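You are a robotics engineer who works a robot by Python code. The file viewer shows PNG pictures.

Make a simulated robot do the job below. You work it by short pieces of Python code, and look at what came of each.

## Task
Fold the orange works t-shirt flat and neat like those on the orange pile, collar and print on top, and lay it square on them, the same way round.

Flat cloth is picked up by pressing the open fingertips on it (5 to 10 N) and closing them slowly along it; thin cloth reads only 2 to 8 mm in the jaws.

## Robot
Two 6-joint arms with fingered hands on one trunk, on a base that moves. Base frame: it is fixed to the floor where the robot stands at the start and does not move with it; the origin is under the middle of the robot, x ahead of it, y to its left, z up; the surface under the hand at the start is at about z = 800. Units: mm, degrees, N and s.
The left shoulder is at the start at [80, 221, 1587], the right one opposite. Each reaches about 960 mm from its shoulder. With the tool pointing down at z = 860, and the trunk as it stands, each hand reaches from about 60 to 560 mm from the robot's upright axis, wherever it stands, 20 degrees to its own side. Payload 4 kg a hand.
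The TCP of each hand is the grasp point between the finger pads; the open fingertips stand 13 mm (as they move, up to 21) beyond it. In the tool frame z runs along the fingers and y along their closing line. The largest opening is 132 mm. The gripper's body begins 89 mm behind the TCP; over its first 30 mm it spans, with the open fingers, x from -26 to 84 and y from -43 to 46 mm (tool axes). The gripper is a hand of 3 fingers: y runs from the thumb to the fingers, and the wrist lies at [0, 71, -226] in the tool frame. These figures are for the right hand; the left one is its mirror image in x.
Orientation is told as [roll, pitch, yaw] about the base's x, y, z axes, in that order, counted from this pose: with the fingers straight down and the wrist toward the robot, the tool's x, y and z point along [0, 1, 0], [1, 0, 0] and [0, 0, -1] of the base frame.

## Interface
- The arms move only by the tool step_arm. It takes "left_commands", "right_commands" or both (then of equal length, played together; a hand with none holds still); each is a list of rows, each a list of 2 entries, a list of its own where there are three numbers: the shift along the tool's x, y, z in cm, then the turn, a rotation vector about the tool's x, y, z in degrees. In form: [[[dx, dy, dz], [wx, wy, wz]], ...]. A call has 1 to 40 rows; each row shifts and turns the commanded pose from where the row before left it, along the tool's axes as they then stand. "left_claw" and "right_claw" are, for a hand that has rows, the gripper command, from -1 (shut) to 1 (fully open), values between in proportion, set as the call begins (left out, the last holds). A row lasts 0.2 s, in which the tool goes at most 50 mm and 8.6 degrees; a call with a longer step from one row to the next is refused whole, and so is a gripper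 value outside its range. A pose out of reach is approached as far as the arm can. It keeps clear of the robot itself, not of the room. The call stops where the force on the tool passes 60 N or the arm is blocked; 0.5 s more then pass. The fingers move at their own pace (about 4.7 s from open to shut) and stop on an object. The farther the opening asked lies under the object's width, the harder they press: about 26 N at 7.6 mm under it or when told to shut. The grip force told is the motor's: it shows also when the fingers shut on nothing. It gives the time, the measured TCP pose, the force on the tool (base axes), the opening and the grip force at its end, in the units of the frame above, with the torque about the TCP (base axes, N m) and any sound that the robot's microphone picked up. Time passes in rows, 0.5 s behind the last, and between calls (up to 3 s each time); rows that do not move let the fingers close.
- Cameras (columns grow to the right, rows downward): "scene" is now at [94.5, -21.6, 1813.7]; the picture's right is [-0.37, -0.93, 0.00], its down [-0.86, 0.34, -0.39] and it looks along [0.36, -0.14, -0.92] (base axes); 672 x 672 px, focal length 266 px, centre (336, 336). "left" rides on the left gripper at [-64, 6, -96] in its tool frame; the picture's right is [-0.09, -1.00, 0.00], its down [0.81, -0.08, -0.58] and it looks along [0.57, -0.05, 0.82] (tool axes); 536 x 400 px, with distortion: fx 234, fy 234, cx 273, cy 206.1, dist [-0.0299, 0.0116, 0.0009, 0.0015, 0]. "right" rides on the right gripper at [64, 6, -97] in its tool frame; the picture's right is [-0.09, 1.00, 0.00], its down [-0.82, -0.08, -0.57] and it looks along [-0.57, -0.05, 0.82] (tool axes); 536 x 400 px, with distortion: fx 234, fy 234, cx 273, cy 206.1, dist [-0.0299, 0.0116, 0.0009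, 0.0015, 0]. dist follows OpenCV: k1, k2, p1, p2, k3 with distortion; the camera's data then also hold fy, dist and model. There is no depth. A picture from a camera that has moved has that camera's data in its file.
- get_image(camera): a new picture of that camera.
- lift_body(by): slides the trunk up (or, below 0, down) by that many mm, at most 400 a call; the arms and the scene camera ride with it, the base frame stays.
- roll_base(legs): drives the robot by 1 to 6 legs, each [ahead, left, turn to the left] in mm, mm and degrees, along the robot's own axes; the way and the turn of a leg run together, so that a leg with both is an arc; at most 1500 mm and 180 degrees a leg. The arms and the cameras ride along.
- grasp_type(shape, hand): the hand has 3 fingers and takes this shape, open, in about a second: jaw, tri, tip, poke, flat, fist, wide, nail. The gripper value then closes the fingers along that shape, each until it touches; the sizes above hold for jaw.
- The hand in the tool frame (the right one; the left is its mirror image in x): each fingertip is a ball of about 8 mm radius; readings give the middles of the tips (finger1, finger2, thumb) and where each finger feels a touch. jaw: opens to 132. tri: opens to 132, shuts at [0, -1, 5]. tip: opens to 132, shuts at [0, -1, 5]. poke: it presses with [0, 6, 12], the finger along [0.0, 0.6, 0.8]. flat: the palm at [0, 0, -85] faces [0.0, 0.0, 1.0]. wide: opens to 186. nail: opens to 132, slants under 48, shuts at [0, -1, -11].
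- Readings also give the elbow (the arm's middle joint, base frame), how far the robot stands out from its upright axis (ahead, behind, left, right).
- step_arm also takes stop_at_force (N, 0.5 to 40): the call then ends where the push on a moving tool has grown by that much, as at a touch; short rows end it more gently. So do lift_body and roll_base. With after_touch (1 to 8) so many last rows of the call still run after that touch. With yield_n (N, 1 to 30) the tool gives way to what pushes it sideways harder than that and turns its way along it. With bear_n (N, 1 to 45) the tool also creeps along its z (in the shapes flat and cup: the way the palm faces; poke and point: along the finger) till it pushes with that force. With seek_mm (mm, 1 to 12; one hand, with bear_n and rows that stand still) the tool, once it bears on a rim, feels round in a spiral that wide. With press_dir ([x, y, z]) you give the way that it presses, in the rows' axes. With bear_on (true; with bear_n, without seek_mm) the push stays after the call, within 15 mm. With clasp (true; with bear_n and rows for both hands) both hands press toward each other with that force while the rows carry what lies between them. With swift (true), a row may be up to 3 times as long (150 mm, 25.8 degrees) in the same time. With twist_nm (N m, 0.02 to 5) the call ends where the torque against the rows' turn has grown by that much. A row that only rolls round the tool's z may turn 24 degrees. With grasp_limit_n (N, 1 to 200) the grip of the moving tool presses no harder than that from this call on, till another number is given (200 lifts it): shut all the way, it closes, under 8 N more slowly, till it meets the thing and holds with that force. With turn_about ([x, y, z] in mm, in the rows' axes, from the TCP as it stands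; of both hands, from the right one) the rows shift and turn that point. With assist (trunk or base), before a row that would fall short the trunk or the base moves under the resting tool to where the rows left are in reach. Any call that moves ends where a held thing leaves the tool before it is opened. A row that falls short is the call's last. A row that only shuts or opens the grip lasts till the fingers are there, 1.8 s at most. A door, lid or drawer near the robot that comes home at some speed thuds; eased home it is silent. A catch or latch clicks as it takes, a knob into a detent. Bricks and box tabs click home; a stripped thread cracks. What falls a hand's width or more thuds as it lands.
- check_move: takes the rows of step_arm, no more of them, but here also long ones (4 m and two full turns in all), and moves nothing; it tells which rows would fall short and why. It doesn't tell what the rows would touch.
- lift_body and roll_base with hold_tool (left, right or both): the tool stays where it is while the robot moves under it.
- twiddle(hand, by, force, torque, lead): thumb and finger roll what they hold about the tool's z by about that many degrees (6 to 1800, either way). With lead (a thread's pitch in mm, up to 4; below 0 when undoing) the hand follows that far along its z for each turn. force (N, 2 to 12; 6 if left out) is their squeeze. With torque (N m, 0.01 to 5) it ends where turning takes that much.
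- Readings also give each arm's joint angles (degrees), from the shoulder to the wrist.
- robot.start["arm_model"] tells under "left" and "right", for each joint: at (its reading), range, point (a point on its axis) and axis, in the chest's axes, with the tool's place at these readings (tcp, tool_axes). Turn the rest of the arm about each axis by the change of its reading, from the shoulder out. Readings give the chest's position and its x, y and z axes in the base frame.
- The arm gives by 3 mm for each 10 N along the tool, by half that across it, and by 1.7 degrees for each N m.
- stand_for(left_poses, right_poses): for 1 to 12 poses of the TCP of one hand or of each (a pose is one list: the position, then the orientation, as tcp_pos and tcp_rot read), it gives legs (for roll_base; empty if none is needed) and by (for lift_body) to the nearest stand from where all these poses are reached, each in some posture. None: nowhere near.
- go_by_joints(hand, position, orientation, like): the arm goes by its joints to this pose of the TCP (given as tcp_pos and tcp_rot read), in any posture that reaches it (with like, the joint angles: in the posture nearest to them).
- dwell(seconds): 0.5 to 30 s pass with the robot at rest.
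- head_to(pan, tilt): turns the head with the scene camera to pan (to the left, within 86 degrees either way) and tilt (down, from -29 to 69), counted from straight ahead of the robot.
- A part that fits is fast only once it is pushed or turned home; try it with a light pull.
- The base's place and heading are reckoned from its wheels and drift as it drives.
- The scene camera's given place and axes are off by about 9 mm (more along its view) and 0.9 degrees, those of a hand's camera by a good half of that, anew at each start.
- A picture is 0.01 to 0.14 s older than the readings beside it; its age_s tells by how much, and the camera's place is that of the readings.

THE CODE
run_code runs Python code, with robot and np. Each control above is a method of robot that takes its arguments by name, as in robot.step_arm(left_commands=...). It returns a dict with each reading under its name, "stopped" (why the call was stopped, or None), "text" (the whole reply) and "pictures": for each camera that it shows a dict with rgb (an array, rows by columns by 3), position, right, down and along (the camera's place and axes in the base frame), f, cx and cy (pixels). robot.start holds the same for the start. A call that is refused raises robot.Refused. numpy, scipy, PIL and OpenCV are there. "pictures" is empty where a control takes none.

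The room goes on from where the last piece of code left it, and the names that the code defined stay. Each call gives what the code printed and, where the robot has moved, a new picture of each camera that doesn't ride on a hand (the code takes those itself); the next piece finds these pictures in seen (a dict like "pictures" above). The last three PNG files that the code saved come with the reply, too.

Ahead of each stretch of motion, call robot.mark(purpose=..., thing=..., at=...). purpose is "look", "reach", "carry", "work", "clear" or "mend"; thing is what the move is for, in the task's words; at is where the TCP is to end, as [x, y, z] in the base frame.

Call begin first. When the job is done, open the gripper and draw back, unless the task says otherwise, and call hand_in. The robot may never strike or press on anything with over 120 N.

Request:
begin()

```text
The code runs in /workdir/runs/start0.
time_s: 0.0
left_tcp_pos: [442.0, 593.8, 997.3]
left_tcp_rot: [-0.1, 0.2, -0.1]
left_force: [0.0, 0.0, 0.0]
left_ft_torque: [0.0, 0.0, 0.0]
left_grip_width: 131.8
left_finger_force: 0.1
left_shape: jaw
left_fingertips: [[-12.3, 73.9, 4.5], [11.5, 73.6, 4.8], [-0.3, -75.0, 3.8]]
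left_joint angles: [40.9, 31.9, 0.0, 53.8, -27.8, -115.3, -46.3]
left_elbow: [254.0, 372.0, 1288.0]
right_tcp_pos: [621.5, -276.2, 997.8]
right_tcp_rot: [-0.1, 0.1, 0.0]
right_force: [0.0, 0.0, 0.0]
right_ft_torque: [0.0, 0.0, 0.0]
right_grip_width: 131.8
right_finger_force: 0.1
right_shape: jaw
right_fingertips: [[12.3, 73.8, 5.0], [-11.3, 73.5, 5.2], [0.0, -74.8, 4.0]]
right_joint angles: [5.3, 44.1, 0.0, 32.0, -3.8, -115.9, -5.7]
right_elbow: [367.0, -247.0, 1344.0]
trunk travel left (down, up): [-839.0, 1.0]
robot x, y, heading: [0.3, 2.6, -0.2]
stands out: [750.0, 290.0, 650.0, 320.0]
chest position: [5.1, 1.3, 1586.7]
chest axes: [[1.0, 0.0, -0.0032], [0.0, 1.0, -0.0008], [0.0032, 0.0008, 1.0]]
head pan, tilt: [-21.5, 67.0]
at 0 s; pictures: scene
```

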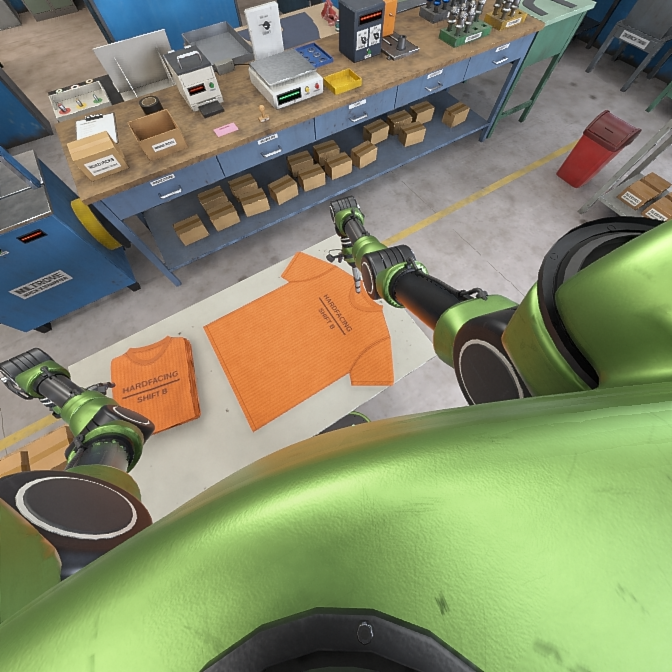

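```python
import numpy as np, cv2
from PIL import Image
print(robot.start.keys())
print(robot.start['arm_model'])
sc=robot.get_image(camera='scene')
print(sc.keys())
P=sc['pictures']['scene']
print({k:v for k,v in P.items() if k!='rgb'})
L=robot.get_image(camera='left')['pictures']['left']
R=robot.get_image(camera='right')['pictures']['right']
print({k:v for k,v in L.items() if k!='rgb'})
print({k:v for k,v in R.items() if k!='rgb'})
Image.fromarray(P['rgb']).resize((1344,1344),Image.LANCZOS).save('s.png')
Image.fromarray(L['rgb']).resize((1072,800),Image.LANCZOS).save('l.png')
Image.fromarray(R['rgb']).resize((1072,800),Image.LANCZOS).save('r.png')
```

```text
dict_keys(['stopped', 'text', 'time_s', 'left_tcp_pos', 'left_tcp_rot', 'left_force', 'left_ft_torque', 'left_grip_width', 'left_finger_force', 'left_shape', 'left_fingertips', 'left_joint angles', 'left_elbow', 'right_tcp_pos', 'right_tcp_rot', 'right_force', 'right_ft_torque', 'right_grip_width', 'right_finger_force', 'right_shape', 'right_fingertips', 'right_joint angles', 'right_elbow', 'trunk travel left (down, up)', 'robot x, y, heading', 'stands out', 'chest position', 'chest axes', 'head pan, tilt', 'pictures', 'arm_model'])
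{'left': {'at': [40.9, 31.86, 0.0, 53.83, -27.77, -115.25, -46.3], 'range': [[-107.0, 107.0], [-66.0, 124.0], [0.0, 0.0], [2.0, 147.0], [-164.0, 164.0], [-115.0, 115.0], [-172.0, 172.0]], 'point': [[74.6, 219.4, 104.2], [74.9, 219.5, 0.6], [120.1, 258.5, -94.8], [249.9, 370.5, -297.2], [330.3, 440.1, -343.0], [505.7, 592.0, -359.7], [460.9, 592.1, -413.5]], 'axis': [[-0.0032, -0.0008, 1.0], [0.6548, -0.7558, 0.0015], [0.0, 0.0, 0.0], [0.6548, -0.7558, 0.0015], [-0.7539, -0.653, 0.0722], [0.5544, -0.6913, -0.4634], [0.6405, -0.0012, 0.768]], 'slides': [False, False, False, False, False, False, False], 'tcp': [435.7, 592.2, -585.6], 'tool_axes': [[0.0012, 1.0, 0.0005], [1.0, -0.0012, 0.003], [0.003, 0.0005, -1.0]]}, 'right': {'at': [5.27, 44.14, 0.0, 32.01, -3.77, -115.9, -5.71], 'range': [[-107.0, 107.0], [-66.0, 124.0], [0.0, 0.0], [2.0, 147.0], [-164.0, 164.0], [-115.0, 115.0], [-172.0, 172.0]], 'point': [[74.6, -222.2, 103.8], [74.9, -222.1, 0.2], [153.2, -229.3, -80.3], [362.9, -248.4, -241.6], [459.8, -257.3, -304.4], [684.8, -278.0, -359.4], [640.1, -278.0, -413.2]], 'axis': [[0.0032, 0.0008, -1.0], [-0.0918, -0.9958, -0.0011], [0.0, 0.0, 0.0], [-0.0918, -0.9958, -0.0011], [0.9676, -0.089, -0.2365], [-0.0761, -0.9951, 0.0628], [-0.6393, 0.0004, -0.769]], 'slides': [False, False, False, False, False, False, False], 'tcp': [615.2, -277.8, -585.3], 'tool_axes': [[-0.0004, 1.0, 0.0008], [1.0, 0.0004, 0.0046], [0.0046, 0.0008, -1.0]]}}
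dict_keys(['stopped', 'text', 'taken', 'pictures'])
{'position': array([  94.5,  -21.6, 1813.7]), 'right': array([-0.3658, -0.9307,  0.0019]), 'down': array([-0.8581,  0.3365, -0.3879]), 'along': array([ 0.3603, -0.1435, -0.9217]), 'f': 265.6, 'cx': 336.0, 'cy': 336.0, 'age_s': 0.098}
{'position': array([ 447.8,  529.7, 1093.9]), 'right': array([-0.9958, -0.0914,  0.0028]), 'down': array([-0.073 ,  0.8142,  0.5759]), 'along': array([-0.0549,  0.5733, -0.8175]), 'f': 234.0, 'cx': 273.0, 'cy': 206.1, 'fy': 234.0, 'dist': array([-0.0299,  0.0116,  0.0009,  0.0015,  0.    ]), 'model': 'radial', 'age_s': 0.082}
{'position': array([ 628.3, -212. , 1094.1]), 'right': array([ 0.9957, -0.0925, -0.0013]), 'down': array([-0.075 , -0.8152,  0.5744]), 'along': array([-0.0543, -0.5718, -0.8187]), 'f': 234.0, 'cx': 273.0, 'cy': 206.1, 'fy': 234.0, 'dist': array([-0.0299,  0.0116,  0.0009,  0.0015,  0.    ]), 'model': 'radial', 'age_s': 0.108}
at 0 s; pictures: s.png, l.png, r.png
```

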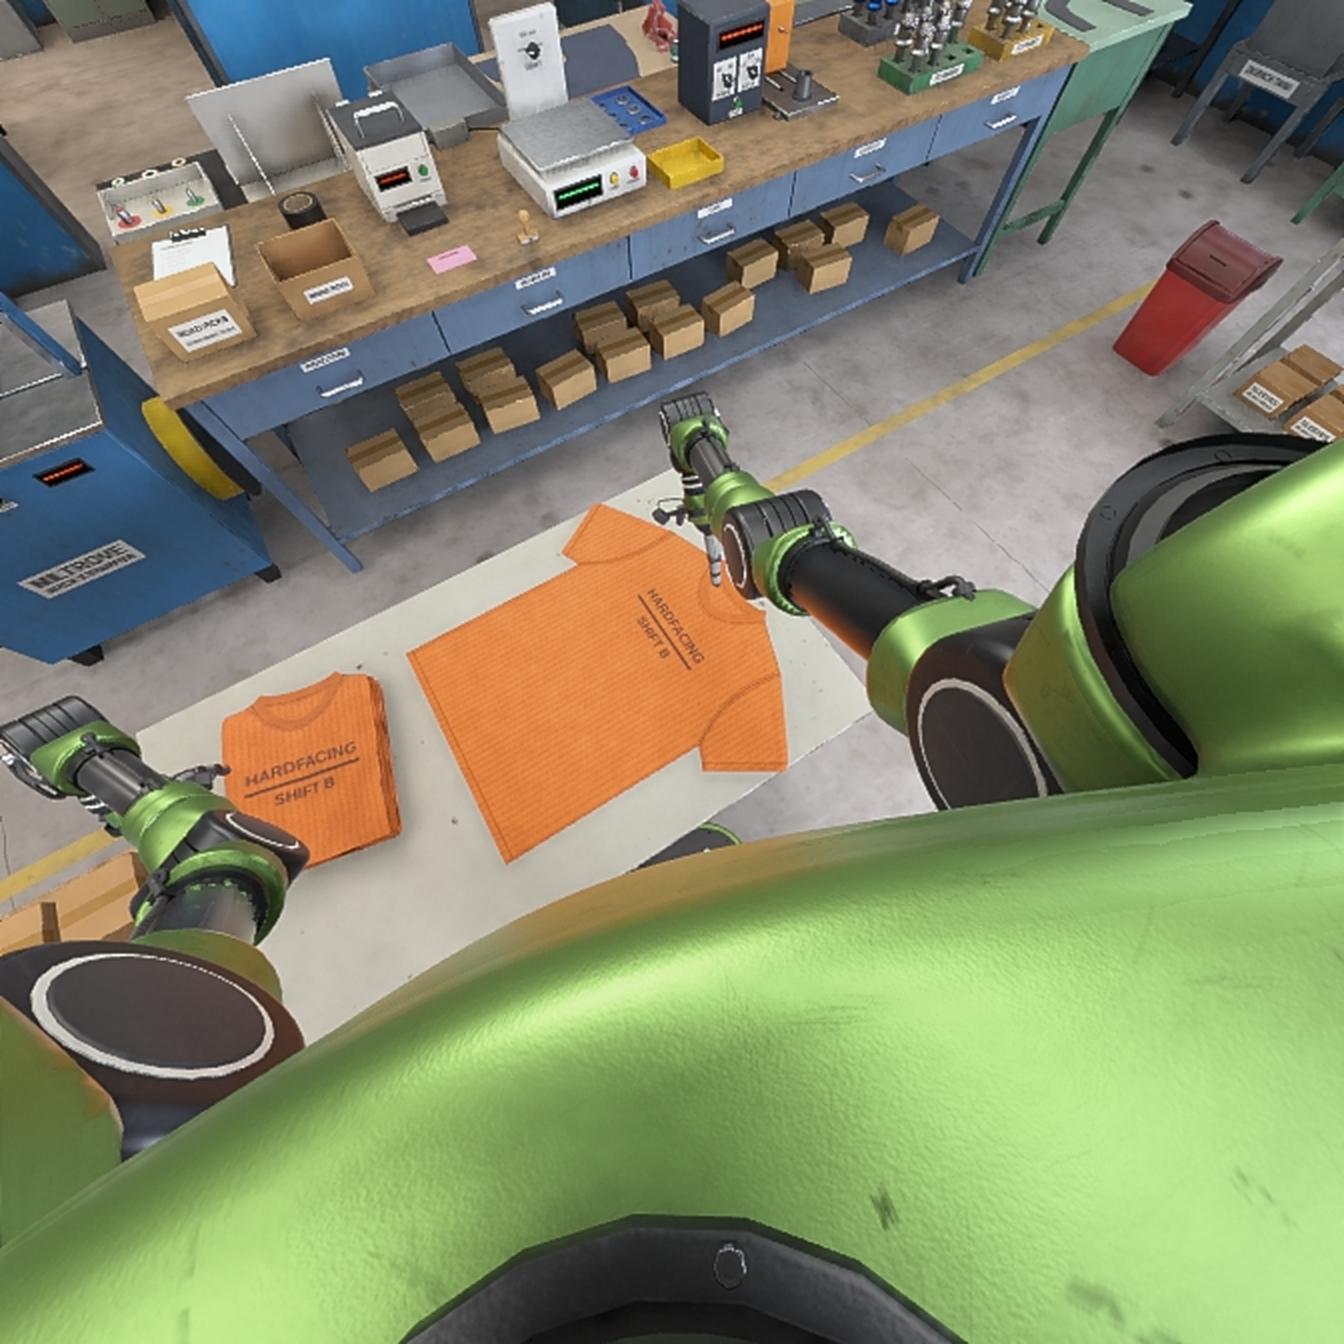

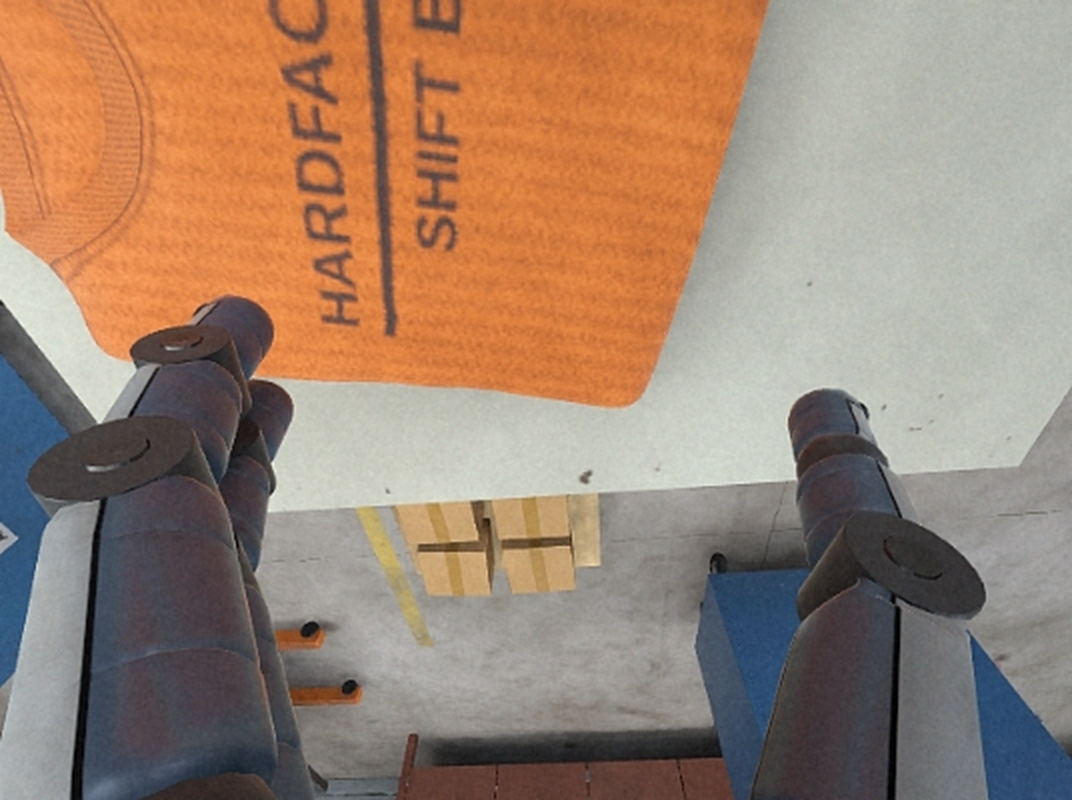

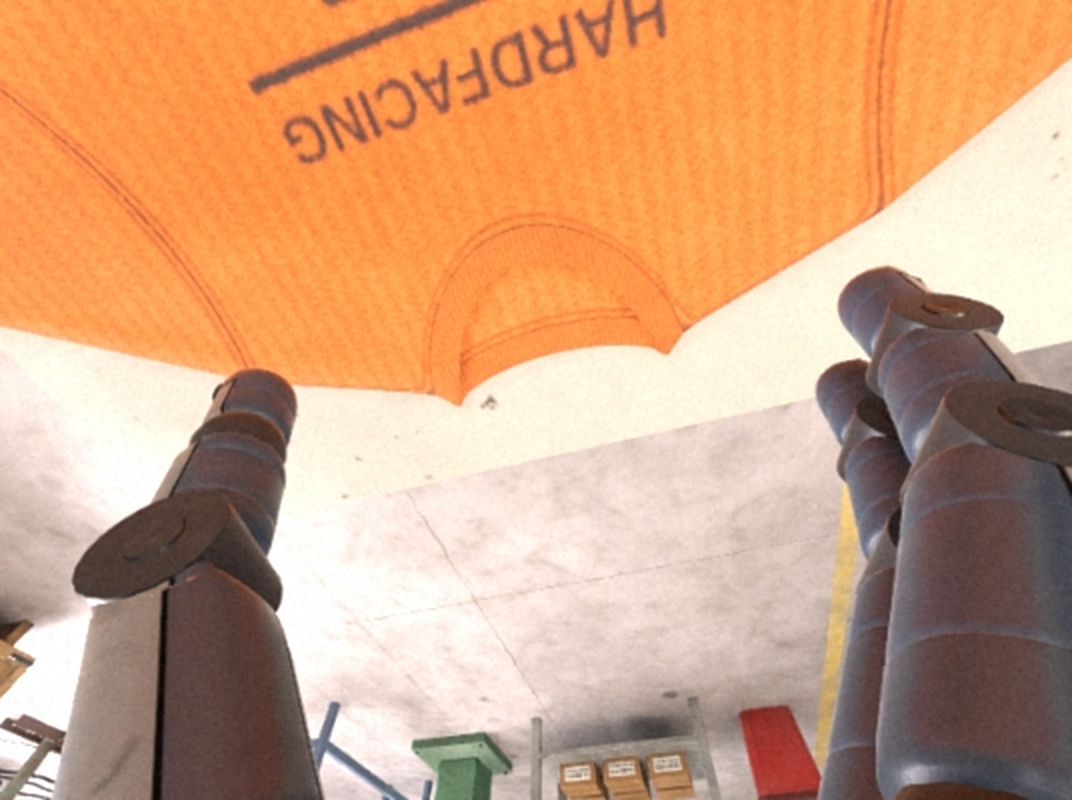

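```python
def proj(C,pts):
    pts=np.asarray(pts,float); d=pts-C['position']
    x=d@C['right']; y=d@C['down']; z=d@C['along']
    x=x/z; y=y/z
    if 'dist' in C:
        k1,k2,p1,p2,k3=C['dist']; r2=x*x+y*y
        rad=1+k1*r2+k2*r2**2+k3*r2**3
        x,y=x*rad+2*p1*x*y+p2*(r2+2*x*x), y*rad+p1*(r2+2*y*y)+2*p2*x*y
    u=C['cx']+C['f']*x; v=C['cy']+C.get('fy',C['f'])*y
    u=np.where(z>1,u,-1e4)
    return np.stack([u,v],-1)
def ray(C,u,v):
    x=(u-C['cx'])/C['f']; y=(v-C['cy'])/C.get('fy',C['f'])
    if 'dist' in C:
        K=np.array([[C['f'],0,C['cx']],[0,C.get('fy',C['f']),C['cy']],[0,0,1]])
        x,y=cv2.undistortPoints(np.array([[[u,v]]],float),K,np.array(C['dist']))[0,0]
    return C['along']+x*C['right']+y*C['down']
def back(C,u,v,z=800):
    d=ray(C,u,v); t=(z-C['position'][2])/d[2]
    return C['position']+t*d
def topview(C,z=800,xr=(100,1000),yr=(-550,850),s=1.0,grid=100,name=None):
    xs=np.arange(xr[1],xr[0],-1/s); ys=np.arange(yr[1],yr[0],-1/s)
    X,Y=np.meshgrid(xs,ys,indexing='ij')
    uv=proj(C,np.stack([X,Y,np.full_like(X,z)],-1)).astype(np.float32)
    im=cv2.remap(C['rgb'],uv[...,0],uv[...,1],cv2.INTER_CUBIC)
    im=np.ascontiguousarray(im)
    if grid:
        ov=im.copy()
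        for x in range(int(np.ceil(xr[0]/grid))*grid,xr[1]+1,grid):
            r=int(round((xr[1]-x)*s)); cv2.line(ov,(0,r),(im.shape[1],r),(0,0,255),1); cv2.putText(im,str(x),(2,r-2),0,0.45,(0,0,200),1); cv2.putText(ov,str(x),(2,r-2),0,0.45,(0,0,200),1)
        for y in range(int(np.ceil(yr[0]/grid))*grid,yr[1]+1,grid):
            c=int(round((yr[1]-y)*s)); cv2.line(ov,(c,0),(c,im.shape[0]),(0,0,255),1); cv2.putText(im,str(y),(c+2,12),0,0.45,(0,0,200),1); cv2.putText(ov,str(y),(c+2,12),0,0.45,(0,0,200),1)
        im=cv2.addWeighted(im,0.7,ov,0.3,0)
    if name: Image.fromarray(im).save(name)
    return im
P0,L0,R0=P,L,R
topview(P,name='t.png');topview(L,z=835,xr=(200,800),yr=(300,900),s=1.5,name='tl.png');topview(R,xr=(200,1000),yr=(-600,100),s=1.2,name='tr.png')
```

```text
at 0 s; pictures: t.png, tl.png, tr.png
```

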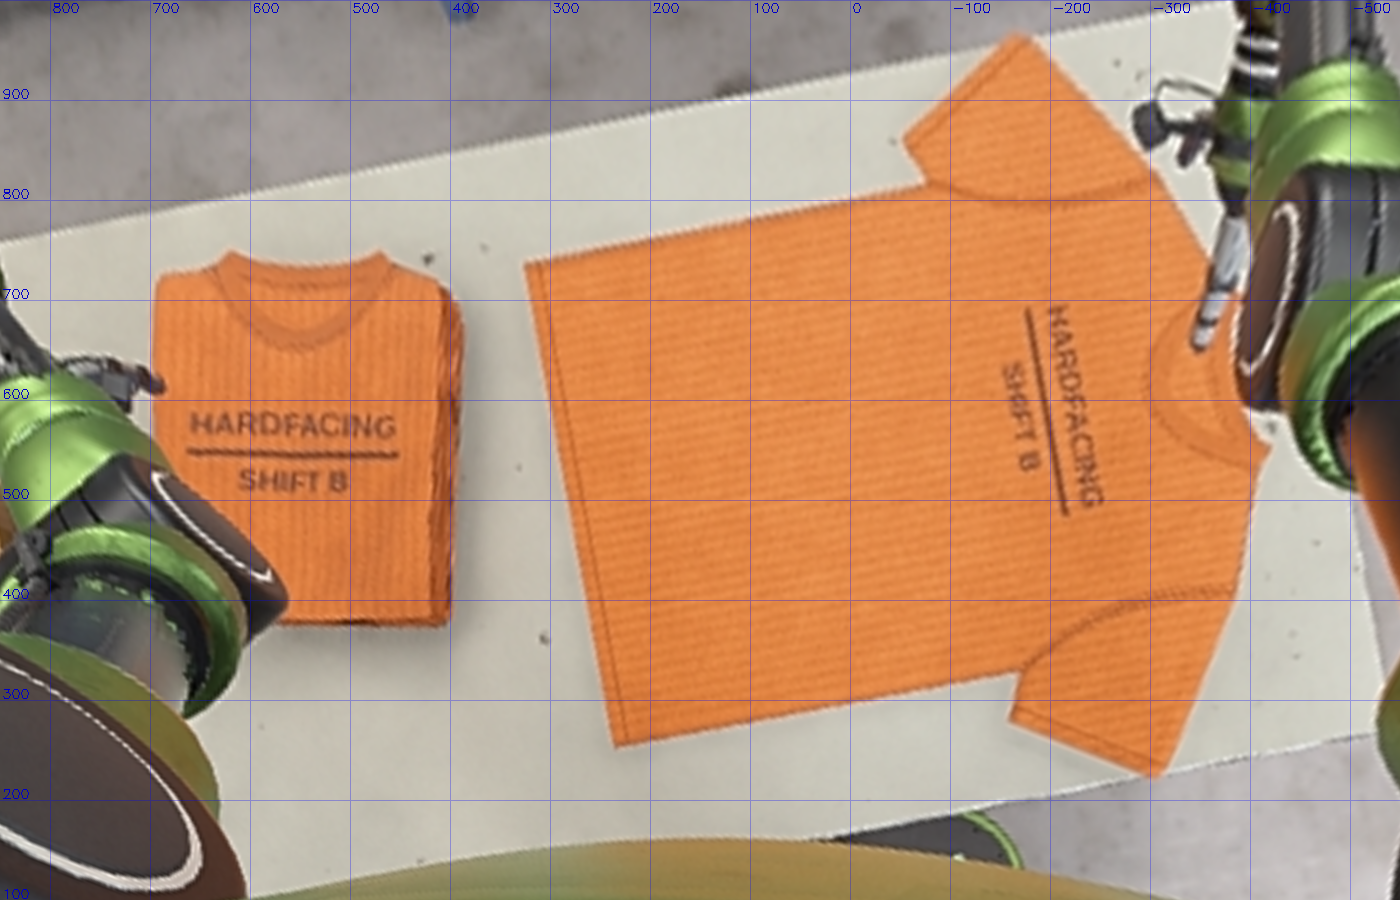

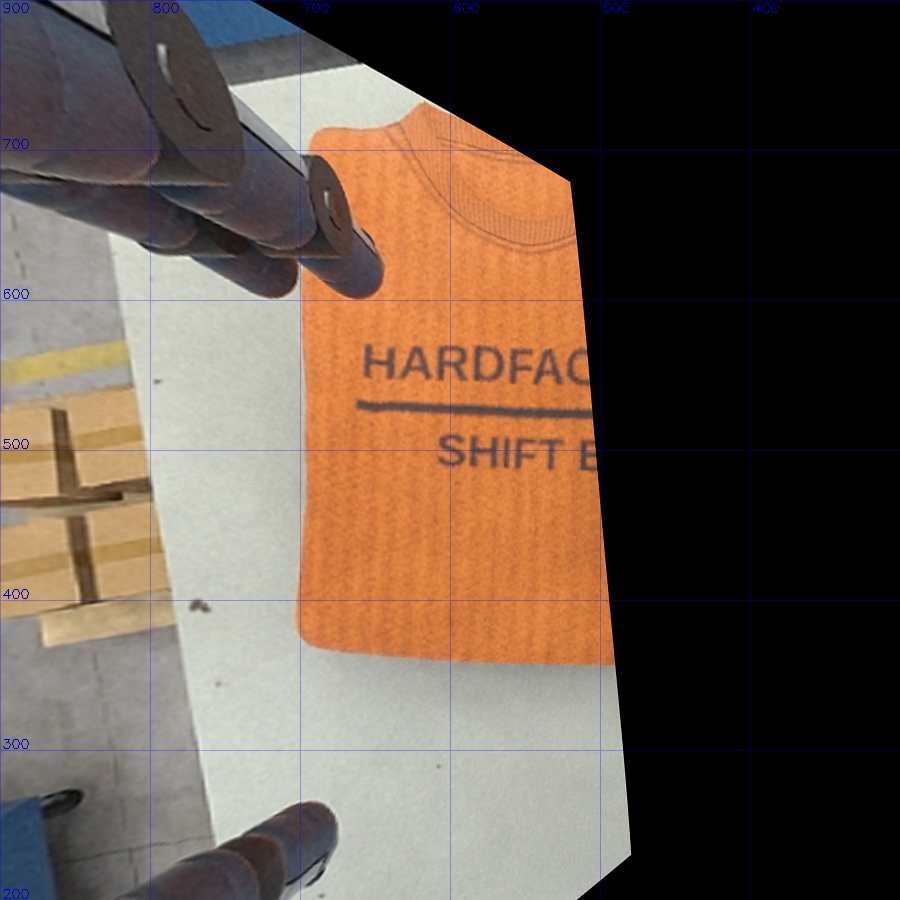

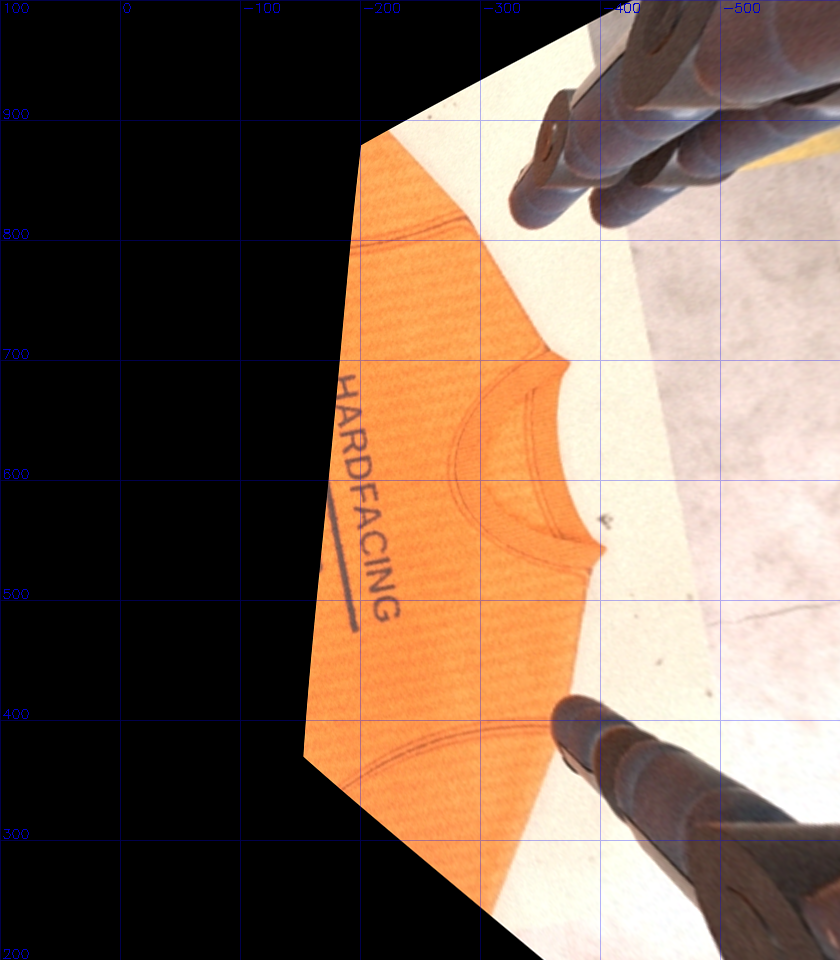

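```python
from scipy.spatial.transform import Rotation as Rot
from scipy.optimize import least_squares
AM=robot.start['arm_model']
R0m=np.array([[0,1,0],[1,0,0],[0,0,-1]],float).T
def Rof(rpy): return Rot.from_euler('xyz',rpy,degrees=True).as_matrix()@R0m
def rpyof(Rm): return Rot.from_matrix(Rm@R0m.T).as_euler('xyz',degrees=True)
def rodr(a,t):
    a=a/np.linalg.norm(a); K=np.array([[0,-a[2],a[1]],[a[2],0,-a[0]],[-a[1],a[0],0]])
    return np.eye(3)+np.sin(t)*K+(1-np.cos(t))*K@K
IDX=[0,1,3,4,5,6]
def fk(h,q6,full=False):
    m=AM[h]; Rm=np.eye(3); t=np.zeros(3); pts=[];axs=[]
    for k,i in enumerate(IDX):
        a=np.array(m['axis'][i]); p=np.array(m['point'][i])
        pts.append(Rm@p+t); axs.append(Rm@a)
        Ri=rodr(a,np.radians(q6[k]-m['at'][i]))
        t=Rm@(p-Ri@p)+t; Rm=Rm@Ri
    p=Rm@np.array(m['tcp'])+t; Rt=Rm@np.array(m['tool_axes']).T
    return (p,Rt,np.array(pts),np.array(axs)) if full else (p,Rt)
LO={h:np.array([AM[h]['range'][i][0] for i in IDX]) for h in AM}; HI={h:np.array([AM[h]['range'][i][1] for i in IDX]) for h in AM}
def ik(h,p,Rm,q0,base=(0,0,0),cz=1587,lim=True):
    Rb=rodr(np.array([0,0,1.]),np.radians(base[2]))
    pc=Rb.T@(np.array(p,float)-np.array([base[0],base[1],cz]))-np.array([5,0,0]); Rc=Rb.T@Rm
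    q=np.array(q0,float)
    for it in range(60):
        pp,Rt,pts,axs=fk(h,q,True)
        e=np.r_[pc-pp,200*Rot.from_matrix(Rc@Rt.T).as_rotvec()]
        if np.linalg.norm(e)<0.3: break
        J=np.vstack([np.cross(axs,pp-pts).T,200*axs.T])
        dq=np.degrees(J.T@np.linalg.solve(J@J.T+25*np.eye(6),e))
        dq*=min(1,20/np.abs(dq).max())
        q=q+dq
        if lim: q=np.clip(q,LO[h],HI[h])
        else: q[2]=max(q[2],2)
    return q,np.linalg.norm(e)
q0={h:np.array([AM[h]['at'][i] for i in IDX]) for h in AM}
im=Image.fromarray(P0['rgb']).crop((190,240,410,440)).resize((1320,1200),Image.BICUBIC); im.save('a.png')
im=Image.fromarray(P0['rgb']).crop((95,320,215,445)).resize((960,1000),Image.BICUBIC); im.save('b.png')
for cz in (1587,1487,1387,1287):
  for h,p in (('left',(620,290,812)),('right',(750,-320,812)),('left',(360,240,812)),('right',(490,-370,812)),('left',(380,245,1070)),('right',(510,-365,1070)),('left',(620,290,1070)),('right',(750,-320,1070))):
    q,e=ik(h,p,Rof([0,0,10]),q0[h],cz=cz,lim=False)
    print(cz,h,p,q.round(0),round(e,1))
```

```text
1587 left (620, 290, 812) [   8.   36.   25.    1. -100.    2.] 101.0
1587 right (750, -320, 812) [  7.  35.  32. -10. -84. -14.] 151.5
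1587 left (360, 240, 812) [   5.    3.   63.    3. -105.    4.] 0.0
1587 right (490, -370, 812) [ 16.  32.  22. -16. -90. -21.] 23.1
1587 left (380, 245, 1070) [   6.   -0.  110.    5. -150.    8.] 0.0
1587 right (510, -365, 1070) [  15.   22.   82.  -24. -138.  -38.] 0.1
1587 left (620, 290, 1070) [   8.   40.   51.    2. -131.    3.] 0.0
1587 right (750, -320, 1070) [   7.   53.   32.  -12. -112.  -18.] 53.4
1487 left (620, 290, 812) [  8.  53.   2.   1. -94.   2.] 41.9
1487 right (750, -320, 812) [  7.  41.  32. -11. -94. -15.] 105.4
1487 left (360, 240, 812) [   5.   -4.   88.    4. -124.    6.] 0.0
1487 right (490, -370, 812) [  16.   22.   55.  -18. -113.  -27.] 0.0
1487 left (380, 245, 1070) [   6.    6.  121.   12. -167.   15.] 0.0
1487 right (510, -365, 1070) [  15.   26.   93.  -34. -151.  -50.] 0.0
1487 left (620, 290, 1070) [   8.   41.   65.    3. -147.    4.] 0.0
1487 right (750, -320, 1070) [   7.   74.    2.  -11. -114.  -17.] 48.3
1387 left (620, 290, 812) [   8.   44.   34.    2. -118.    3.] 0.0
1387 right (750, -320, 812) [   7.   48.   32.  -11. -106.  -17.] 69.7
1387 left (360, 240, 812) [   5.   -5.  105.    5. -141.    7.] 0.0
1387 right (490, -370, 812) [  16.   18.   77.  -22. -130.  -35.] 0.0
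1387 left (380, 245, 1070) [   6.   16.  128.  -31. -185.  -27.] 0.1
1387 right (510, -365, 1070) [  15.   33.   99.  -57. -161.  -75.] 0.0
1387 left (620, 290, 1070) [   8.   47.   73.    4. -160.    6.] 0.3
1387 right (750, -320, 1070) [   7.   72.   23.  -13. -133.  -22.] 30.1
1287 left (620, 290, 812) [   8.   40.   58.    2. -138.    3.] 0.0
1287 right (750, -320, 812) [   7.   57.   29.  -11. -123.  -19.] 59.7
1287 left (360, 240, 812) [   5.   -1.  119.    8. -157.   11.] 0.1
1287 right (490, -370, 812) [  16.   20.   91.  -29. -145.  -45.] 0.0
1287 left (380, 245, 1070) [   6.   31.  130.   -8. -201.   -4.] 0.0
1287 right (510, -365, 1070) [  15.   43.  101.  -95. -164. -115.] 0.0
1287 left (620, 290, 1070) [   8.   55.   75.    8. -170.   10.] 0.3
1287 right (750, -320, 1070) [   7.   87.    7.  -13. -132.  -21.] 28.0
at 0 s; pictures: a.png, b.png
```

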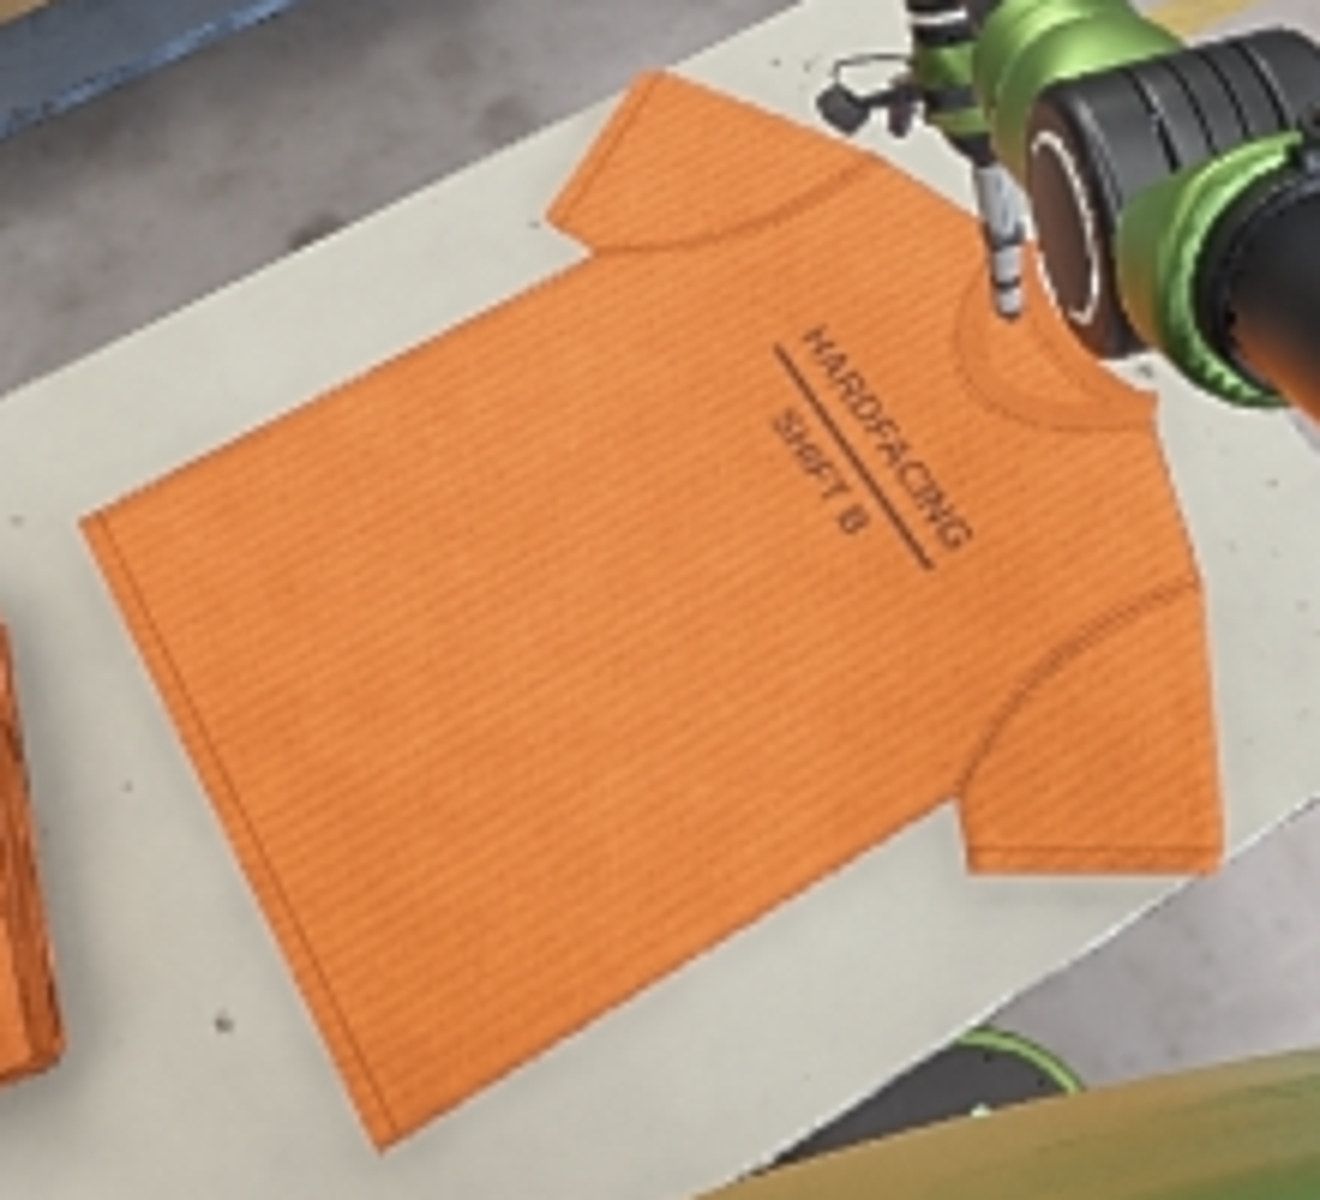

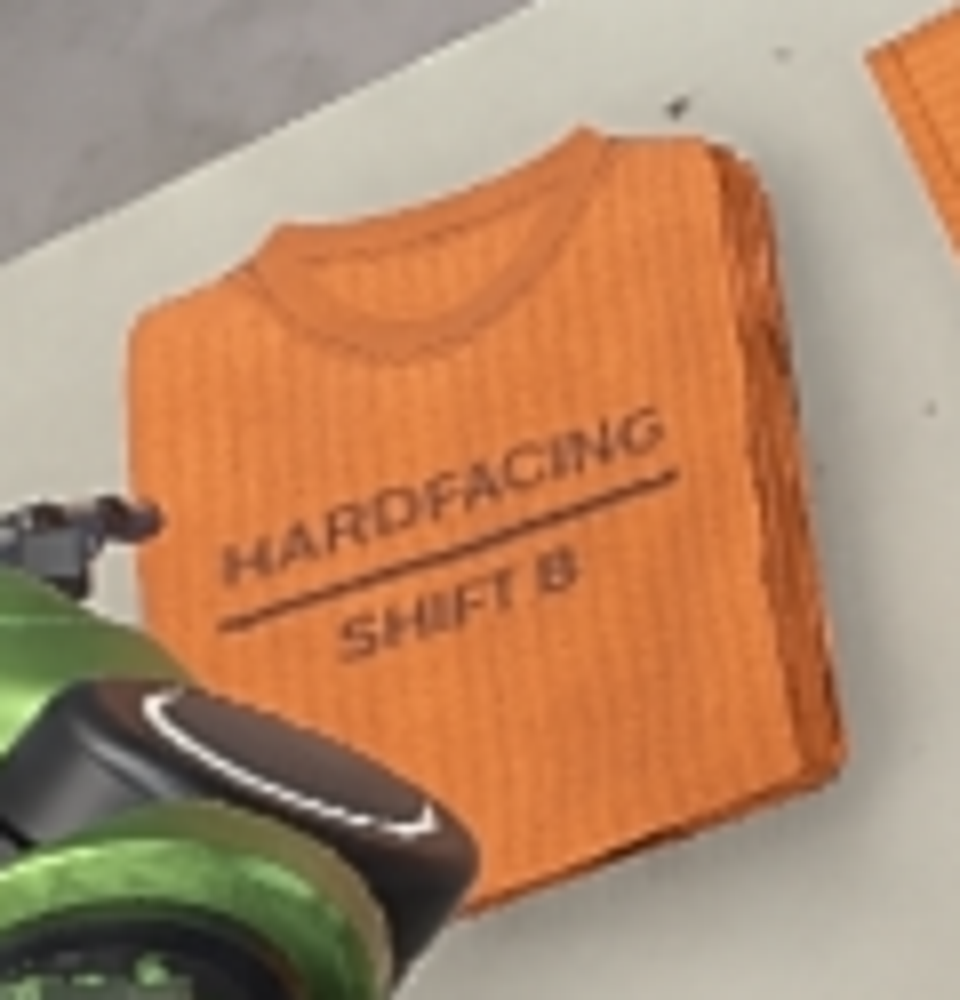

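```python
def pa(x,y): return back(P0,190+(x+0.5)/6-0.5,240+(y+0.5)/6-0.5)[:2]
pts=dict(hemF=pa(79,521),hemN=pa(382,1155),pitF=pa(592,257),pitN=pa(955,797),slF1=pa(545,215),slF2=pa(650,65),slN1=pa(968,873),slN2=pa(1224,873),shF=pa(878,157),shN=pa(1200,580),colN=pa(1158,393),lineF=pa(775,345),lineN=pa(933,568))
O=(pts['hemF']+pts['hemN'])/2
top=(pts['shF']+pts['shN']+pts['slF2']+pts['slN2'])/4
U=(top-O)/np.linalg.norm(top-O); V=np.array([-U[1],U[0]])
print(O,U,V,np.degrees(np.arctan2(V[1],V[0])))
for k,p in pts.items(): print(k,p.round(0),round((p-O)@U),round((p-O)@V))
def W(u,v,z): return np.r_[O+u*U+v*V,z]
rng=np.random.default_rng(0)
def sols(h,p,Rm,base,cz):
    out=[]
    for s in ([0,20,60,0,-40,160],[0,20,60,0,-40,-160],[0,20,60,70,-60,90],[0,20,60,-70,-60,-90],[0,20,60,110,60,-90],[0,20,60,-110,60,90],[0,20,60,70,60,-90],[0,20,60,-70,60,90],[0,20,60,0,-100,0]):
        q,e=ik(h,p,Rm,s,base,cz)
        if e<1 and not any(np.abs(q-o).max()<3 for o in out): out.append(q)
    return out
def track(h,poses,q,base,cz):
    qs=[]
    for p,Rm in poses:
        q,e=ik(h,p,Rm,q,base,cz)
        if e>1: return None
        qs.append(q)
    return np.array(qs)
def margin(h,qs): return min((qs-LO[h]).min(),(HI[h]-qs).min())
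def lin(wps,n=4):
    out=[np.array(wps[0],float)]
    for a,b in zip(wps[:-1],wps[1:]):
        for t in np.linspace(0,1,n+1)[1:]: out.append(np.array(a)*(1-t)+np.array(b)*t)
    return out
path=lin([(-135,815),(110,1060),(-215,820),(-100,900),(55,815),(-190,1060),(55,820)],3)
import time;t0=time.time()
for cz in (1587,1487,1387):
  for h,u in (('left',28),('right',635)):
    for yaw in (70,100,130,145,160,175,-175,-160,-145,-130,-110,-80,-50):
        Rm=Rof([0,0,yaw]); poses=[(W(u,v,z),Rm) for v,z in path]
        for q in sols(h,*poses[0],(0,0,0),cz):
            qs=track(h,poses,q,(0,0,0),cz)
            if qs is not None: print(cz,h,yaw,'marg',round(margin(h,qs)),'min|q5|',round(np.abs(qs[:,4]).min()),qs.min(0).round(0),qs.max(0).round(0))
print(time.time()-t0)
```

```text
[493.26370796 279.96183114] [ 0.1912955  -0.98153249] [0.98153249 0.1912955 ] 11.02839781351271
hemF [736. 326.] 2 247
hemN [251. 234.] -2 -247
pitF [814. -75.] 409 247
pitN [ 329. -169.] 409 -248
slF1 [864. -53.] 397 300
slF2 [ 971. -172.] 535 383
slN1 [ 279. -158.] 389 -294
slN2 [ 219. -311.] 527 -382
shF [ 821. -309.] 641 209
shN [ 409. -386.] 637 -210
colN [ 553. -422.] 700 -76
lineF [ 692. -177.] 486 108
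lineN [ 484. -217.] 486 -104
1587 left 130 marg 14 min|q5| 50 [ 13. -29.  39.  35. -85.  88.] [ 16.  20. 133.  48. -50. 120.]
1587 left 130 marg 14 min|q5| 50 [  13.  -29.   39. -145.   50.  -92.] [  16.   20.  133. -132.   86.  -60.]
1587 left 145 marg 13 min|q5| 41 [ 11. -32.  45.  29. -76. 104.] [ 12.  16. 134.  45. -41. 134.]
1587 left 145 marg 13 min|q5| 41 [  11.  -32.   45. -151.   41.  -76.] [  12.   16.  134. -135.   76.  -46.]
1587 left 160 marg 12 min|q5| 30 [  6. -34.  49.  19. -70. 124.] [ 10.  14. 135.  37. -30. 151.]
1587 left 160 marg 3 min|q5| 30 [   6.  -34.   49. -161.   30.  -56.] [  10.   14.  135. -143.   70.  -29.]
1587 left -160 marg 9 min|q5| 26 [ -13.  -34.   50.  -39.  -67. -163.] [   4.   13.  135.  -11.  -26. -119.]
1587 left -145 marg 13 min|q5| 34 [ -18.  -31.   48.  -45.  -76. -146.] [  2.  14. 134. -22. -34. -99.]
1587 left -145 marg 6 min|q5| 34 [-18. -31.  48. 135.  34.  34.] [  2.  14. 134. 158.  76.  81.]
1587 left -130 marg 15 min|q5| 44 [ -21.  -29.   44.  -47.  -87. -131.] [ -0.  17. 132. -30. -44. -86.]
1587 left -130 marg 14 min|q5| 44 [-21. -29.  44. 133.  44.  49.] [ -0.  17. 133. 150.  87.  94.]
1587 left -110 marg 14 min|q5| 55 [ -22.  -25.   34.  -48. -101. -112.] [ -1.  23. 130. -38. -55. -72.]
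1487 left 130 marg 0 min|q5| 66 [  13.  -31.   72.   35. -102.  102.] [ 16.  22. 147.  40. -66. 130.]
1487 left 130 marg 0 min|q5| 66 [  13.  -31.   72. -145.   66.  -78.] [  16.   22.  147. -140.  102.  -50.]
1487 left -130 marg 0 min|q5| 60 [ -21.  -30.   74.  -40. -103. -138.] [ -0.  20. 147. -29. -60. -98.]
1487 left -130 marg 0 min|q5| 60 [-21. -30.  74. 140.  60.  42.] [ -0.  20. 147. 151. 103.  82.]
1487 right 130 marg 16 min|q5| 45 [   4.  -12.   36.  -39.  -91. -156.] [  21.   38.  129.  -19.  -45. -114.]
1487 right 130 marg 3 min|q5| 45 [  4. -12.  36. 141.  45.  24.] [ 21.  38. 129. 161.  91.  66.]
1487 right 145 marg 2 min|q5| 39 [   6.  -13.   42.  -28.  -88. -170.] [  25.   36.  130.   -8.  -39. -136.]
1487 right -175 marg 7 min|q5| 36 [ 11. -11.  44.  10. -92. 131.] [ 34.  35. 129.  29. -36. 165.]
1487 right -160 marg 17 min|q5| 41 [ 12.  -9.  40.  21. -98. 114.] [ 36.  36. 127.  36. -41. 149.]
1487 right -160 marg 5 min|q5| 41 [  12.   -9.   40. -159.   41.  -66.] [  36.   36.  127. -144.   98.  -31.]
1487 right -145 marg 9 min|q5| 48 [  14.   -6.   32.   29. -106.  101.] [ 38.  39. 124.  42. -48. 133.]
1487 right -145 marg 9 min|q5| 48 [  14.   -6.   32. -151.   48.  -79.] [  38.   39.  124. -138.  106.  -47.]
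1387 right 130 marg 6 min|q5| 64 [   4.  -13.   65.  -30. -109. -162.] [  21.   43.  137.  -20.  -64. -129.]
1387 right 130 marg 4 min|q5| 64 [  4. -13.  65. 150.  64.  18.] [ 21.  44. 137. 160. 109.  51.]
1387 right -175 marg 5 min|q5| 55 [  11.  -12.   69.   10. -110.  139.] [ 34.  41. 136.  25. -55. 167.]
1387 right -160 marg 1 min|q5| 60 [  12.  -10.   67.   20. -114.  124.] [ 36.  42. 134.  34. -60. 153.]
1387 right -160 marg 1 min|q5| 60 [  12.  -10.   67. -160.   60.  -56.] [  36.   42.  134. -146.  114.  -27.]
15.725511312484741
at 0 s; pictures: none, as the robot has not moved
```

```python
U3=np.r_[U,0];V3=np.r_[V,0];Z3=np.array([0,0,1.])
A0=np.degrees(np.arctan2(V[1],V[0]))
def Rl(yaw,axis,lean): return rodr(np.array(axis,float),np.radians(lean))@Rof([0,0,yaw])
def rep(tag,h,poses,base,cz):
    ok=False
    for q in sols(h,*poses[0],base,cz):
        qs=track(h,poses,q,base,cz)
        if qs is not None and abs(qs[0,3])<100:
            ok=True; print(tag,cz,h,'marg',round(margin(h,qs)),qs.min(0).round(0),qs.max(0).round(0))
    if not ok: print(tag,cz,h,'--')
near=lin([(-135,818,0),(-110,870,10),(110,1060,40),(-205,820,35)],2)
far=lin([(65,818,0),(40,870,0),(-180,1060,-25),(65,820,-30)],2)
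Bc=tuple(np.r_[W(330,-538,0)[:2],A0]); print(Bc)
for name,base in (('here',(0,0,0)),('centre',Bc)):
    for cz in (1587,1540,1490):
        for h,u in (('left',28),('right',635)):
            rep(name+' near',h,[(W(u,v,z),Rl(A0,U3,l)) for v,z,l in near],base,cz)
    for cz in (1490,1440,1390):
        for h,u,dy in (('left',28,165 if name=='centre' else 152),('right',635,-168 if name=='centre' else -175)):
            rep(name+' far',h,[(W(u,v,z),Rl(A0+dy,U3,l)) for v,z,l in far],base,cz)
print('table corner',back(L0,510,232.5),back(P0,437,357))
Image.fromarray(P0['rgb']).crop((300,390,400,450)).resize((1000,600),Image.BICUBIC).save('a.png')
```

```text
(np.float64(28.326743045296894), np.float64(-146.86087051869606), np.float64(11.02839781351271))
here near 1587 left marg 6 [  -8.  -27.   63.    0. -109.    6.] [  5.   9. 101.   5. -67.  18.]
here near 1587 right --
here near 1540 left --
here near 1540 right marg 6 [  12.   -7.   41.  -17. -109.  -44.] [ 34.  31.  86.  -0. -80. -23.]
here near 1490 left --
here near 1490 right --
here far 1490 left marg 1 [   8.   -9.   40.   17. -114.  144.] [  9.  31. 136.  22. -48. 169.]
here far 1490 right --
here far 1440 left --
here far 1440 right --
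here far 1390 left --
here far 1390 right --
centre near 1587 left marg 8 [  10.  -21.   53.   -8. -107.  -24.] [ 25.  16.  94.   0. -70. -10.]
centre near 1587 right marg 8 [  10.  -21.   53.   -8. -107.  -24.] [ 25.  16.  94.  -0. -70. -10.]
centre near 1540 left marg 0 [  10.  -24.   67.   -8. -115.  -24.] [ 25.  18. 103.   0. -77. -10.]
centre near 1540 right --
centre near 1490 left --
centre near 1490 right --
centre far 1490 left --
centre far 1490 right --
centre far 1440 left --
centre far 1440 right --
centre far 1390 left --
centre far 1390 right --
table corner [ 21.80309583 754.06069478 800.        ] [ 257.84935549 -523.11210085  800.        ]
at 0 s; pictures: a.png
```

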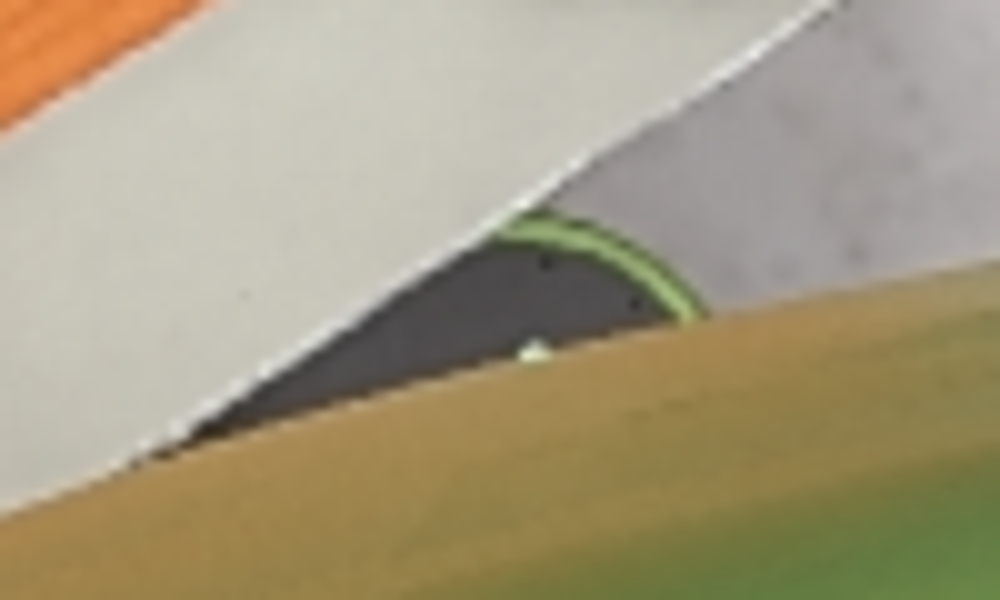

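```python
def show(h,poses,seed,base,cz):
    q=seed
    for p,Rm in poses:
        q,e=ik(h,p,Rm,q,base,cz,lim=False); print('   ',np.round(p),q.round(0),round(e))
for cz in (1540,1490,1440):
  for dy in (165,150):
    print(cz,dy)
    show('left',[(W(28,v,z),Rl(A0+dy,U3,l)) for v,z,l in [(65,818,0),(-50,950,-10),(-180,1060,0),(-180,1060,-15),(-50,940,-20),(65,820,-30),(65,820,-20)]],[10,20,60,20,-50,150],Bc,cz)
  print('yaw0');show('left',[(W(28,v,z),Rl(A0,U3,l)) for v,z,l in [(65,818,0),(-50,950,25),(-180,1060,55),(-50,940,25),(65,820,0),(65,820,-8)]],q0['left'],Bc,cz)
```

```text
1540 165
    [562. 265. 818.] [ 12.  19.  50.  30. -37. 134.] 0
    [450. 243. 950.] [ 15.   2.  97.  17. -74. 150.] 0
    [ 322.  218. 1060.] [ 26. -20. 135.  25. -83. 143.] 0
    [ 322.  218. 1060.] [ 20. -10. 129.  17. -99. 152.] 0
    [450. 243. 940.] [ 13.   8.  89.  14. -80. 153.] 0
    [562. 265. 820.] [ 10.  46.   9.  13. -47. 150.] 48
    [562. 265. 820.] [ 11.  38.  22.  18. -44. 145.] 11
1540 150
    [562. 265. 818.] [ 14.  21.  47.  40. -45. 113.] 0
    [450. 243. 950.] [ 17.   3.  95.  26. -80. 135.] 0
    [ 322.  218. 1060.] [ 29. -18. 133.  33. -92. 130.] 0
    [ 322.  218. 1060.] [  23.   -9.  127.   26. -105.  140.] 0
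    [450. 243. 940.] [ 15.   9.  86.  22. -86. 138.] 0
    [562. 265. 820.] [ 11.  47.   6.  22. -53. 131.] 57
    [562. 265. 820.] [ 12.  46.   6.  30. -44. 122.] 24
yaw0
    [562. 265. 818.] [   8.   36.   30.   -5. -104.   -7.] 53
    [450. 243. 950.] [  12.    0.   99.   -3. -114.  -13.] 0
    [ 322.  218. 1060.] [ 32. -35. 137.   8. -89. -31.] 0
    [450. 243. 940.] [  12.    0.   97.   -3. -112.  -13.] 0
    [562. 265. 820.] [   8.   40.   22.   -5. -101.   -7.] 57
    [562. 265. 820.] [   8.   40.   22.   -5. -109.   -7.] 86
1490 165
    [562. 265. 818.] [ 12.  15.  65.  24. -46. 141.] 0
    [450. 243. 950.] [ 15.   2. 105.  17. -82. 152.] 0
    [ 322.  218. 1060.] [ 26. -17. 141.  25. -92. 148.] 0
    [ 322.  218. 1060.] [  20.   -6.  135.   18. -108.  155.] 0
    [450. 243. 940.] [ 13.   8.  96.  14. -88. 155.] 0
    [562. 265. 820.] [ 10.  42.  22.  12. -58. 152.] 14
    [562. 265. 820.] [ 11.  31.  41.  15. -57. 150.] 0
1490 150
    [562. 265. 818.] [ 14.  17.  62.  34. -54. 122.] 0
    [450. 243. 950.] [ 17.   4. 103.  25. -88. 138.] 0
    [ 322.  218. 1060.] [  29.  -14.  140.   34. -100.  135.] 0
    [ 322.  218. 1060.] [  23.   -5.  132.   28. -113.  144.] 0
    [450. 243. 940.] [ 15.  10.  94.  22. -93. 141.] 0
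    [562. 265. 820.] [ 11.  42.  22.  21. -64. 135.] 24
    [562. 265. 820.] [ 12.  35.  35.  25. -61. 131.] 0
yaw0
    [562. 265. 818.] [  8.  52.   2.  -5. -94.  -6.] 28
    [450. 243. 950.] [ 12. 361. 106.  -4. 238. -14.] 0
    [ 322.  218. 1060.] [ 32. 326. 145.   8. 261. -30.] 0
    [450. 243. 940.] [ 12. 361. 105.  -4. 239. -14.] 0
    [562. 265. 820.] [  8. 401.  25.  -5. 254.  -7.] 26
    [562. 265. 820.] [  8. 402.  25.  -6. 246.  -7.] 56
1440 165
    [562. 265. 818.] [ 12.  13.  76.  21. -55. 146.] 0
    [450. 243. 950.] [ 15.   4. 111.  16. -90. 155.] 0
    [ 322.  218. 1060.] [  26.  -11.  147.   25. -102.  152.] 0
    [ 322.  218. 1060.] [  20.   -1.  139.   19. -118.  158.] 0
    [450. 243. 940.] [ 13.  10. 103.  14. -96. 157.] 0
    [562. 265. 820.] [ 10.  38.  37.  12. -69. 154.] 0
    [562. 265. 820.] [ 11.  28.  57.  14. -68. 153.] 0
1440 150
    [562. 265. 818.] [ 14.  15.  74.  31. -62. 127.] 0
    [450. 243. 950.] [ 17.   6. 109.  25. -95. 142.] 0
    [ 322.  218. 1060.] [  29.   -8.  145.   35. -109.  142.] 0
    [ 322.  218. 1060.] [  23.    1.  137.   30. -122.  149.] 0
    [450. 243. 940.] [  15.   11.  100.   23. -101.  145.] 0
    [562. 265. 820.] [ 11.  42.  29.  21. -71. 137.] 0
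    [562. 265. 820.] [ 12.  30.  52.  23. -72. 136.] 0
yaw0
    [562. 265. 818.] [   8.   46.   21.   -5. -107.   -8.] 0
    [450. 243. 950.] [  12.    3.  112.   -4. -131.  -15.] 0
    [ 322.  218. 1060.] [  32.  -30.  152.    8. -109.  -28.] 0
    [450. 243. 940.] [  12.    3.  111.   -4. -129.  -14.] 0
    [562. 265. 820.] [   8.   45.   23.   -5. -108.   -8.] 0
    [562. 265. 820.] [   8.   46.   23.   -6. -117.   -8.] 30
at 0 s; pictures: none, as the robot has not moved
```

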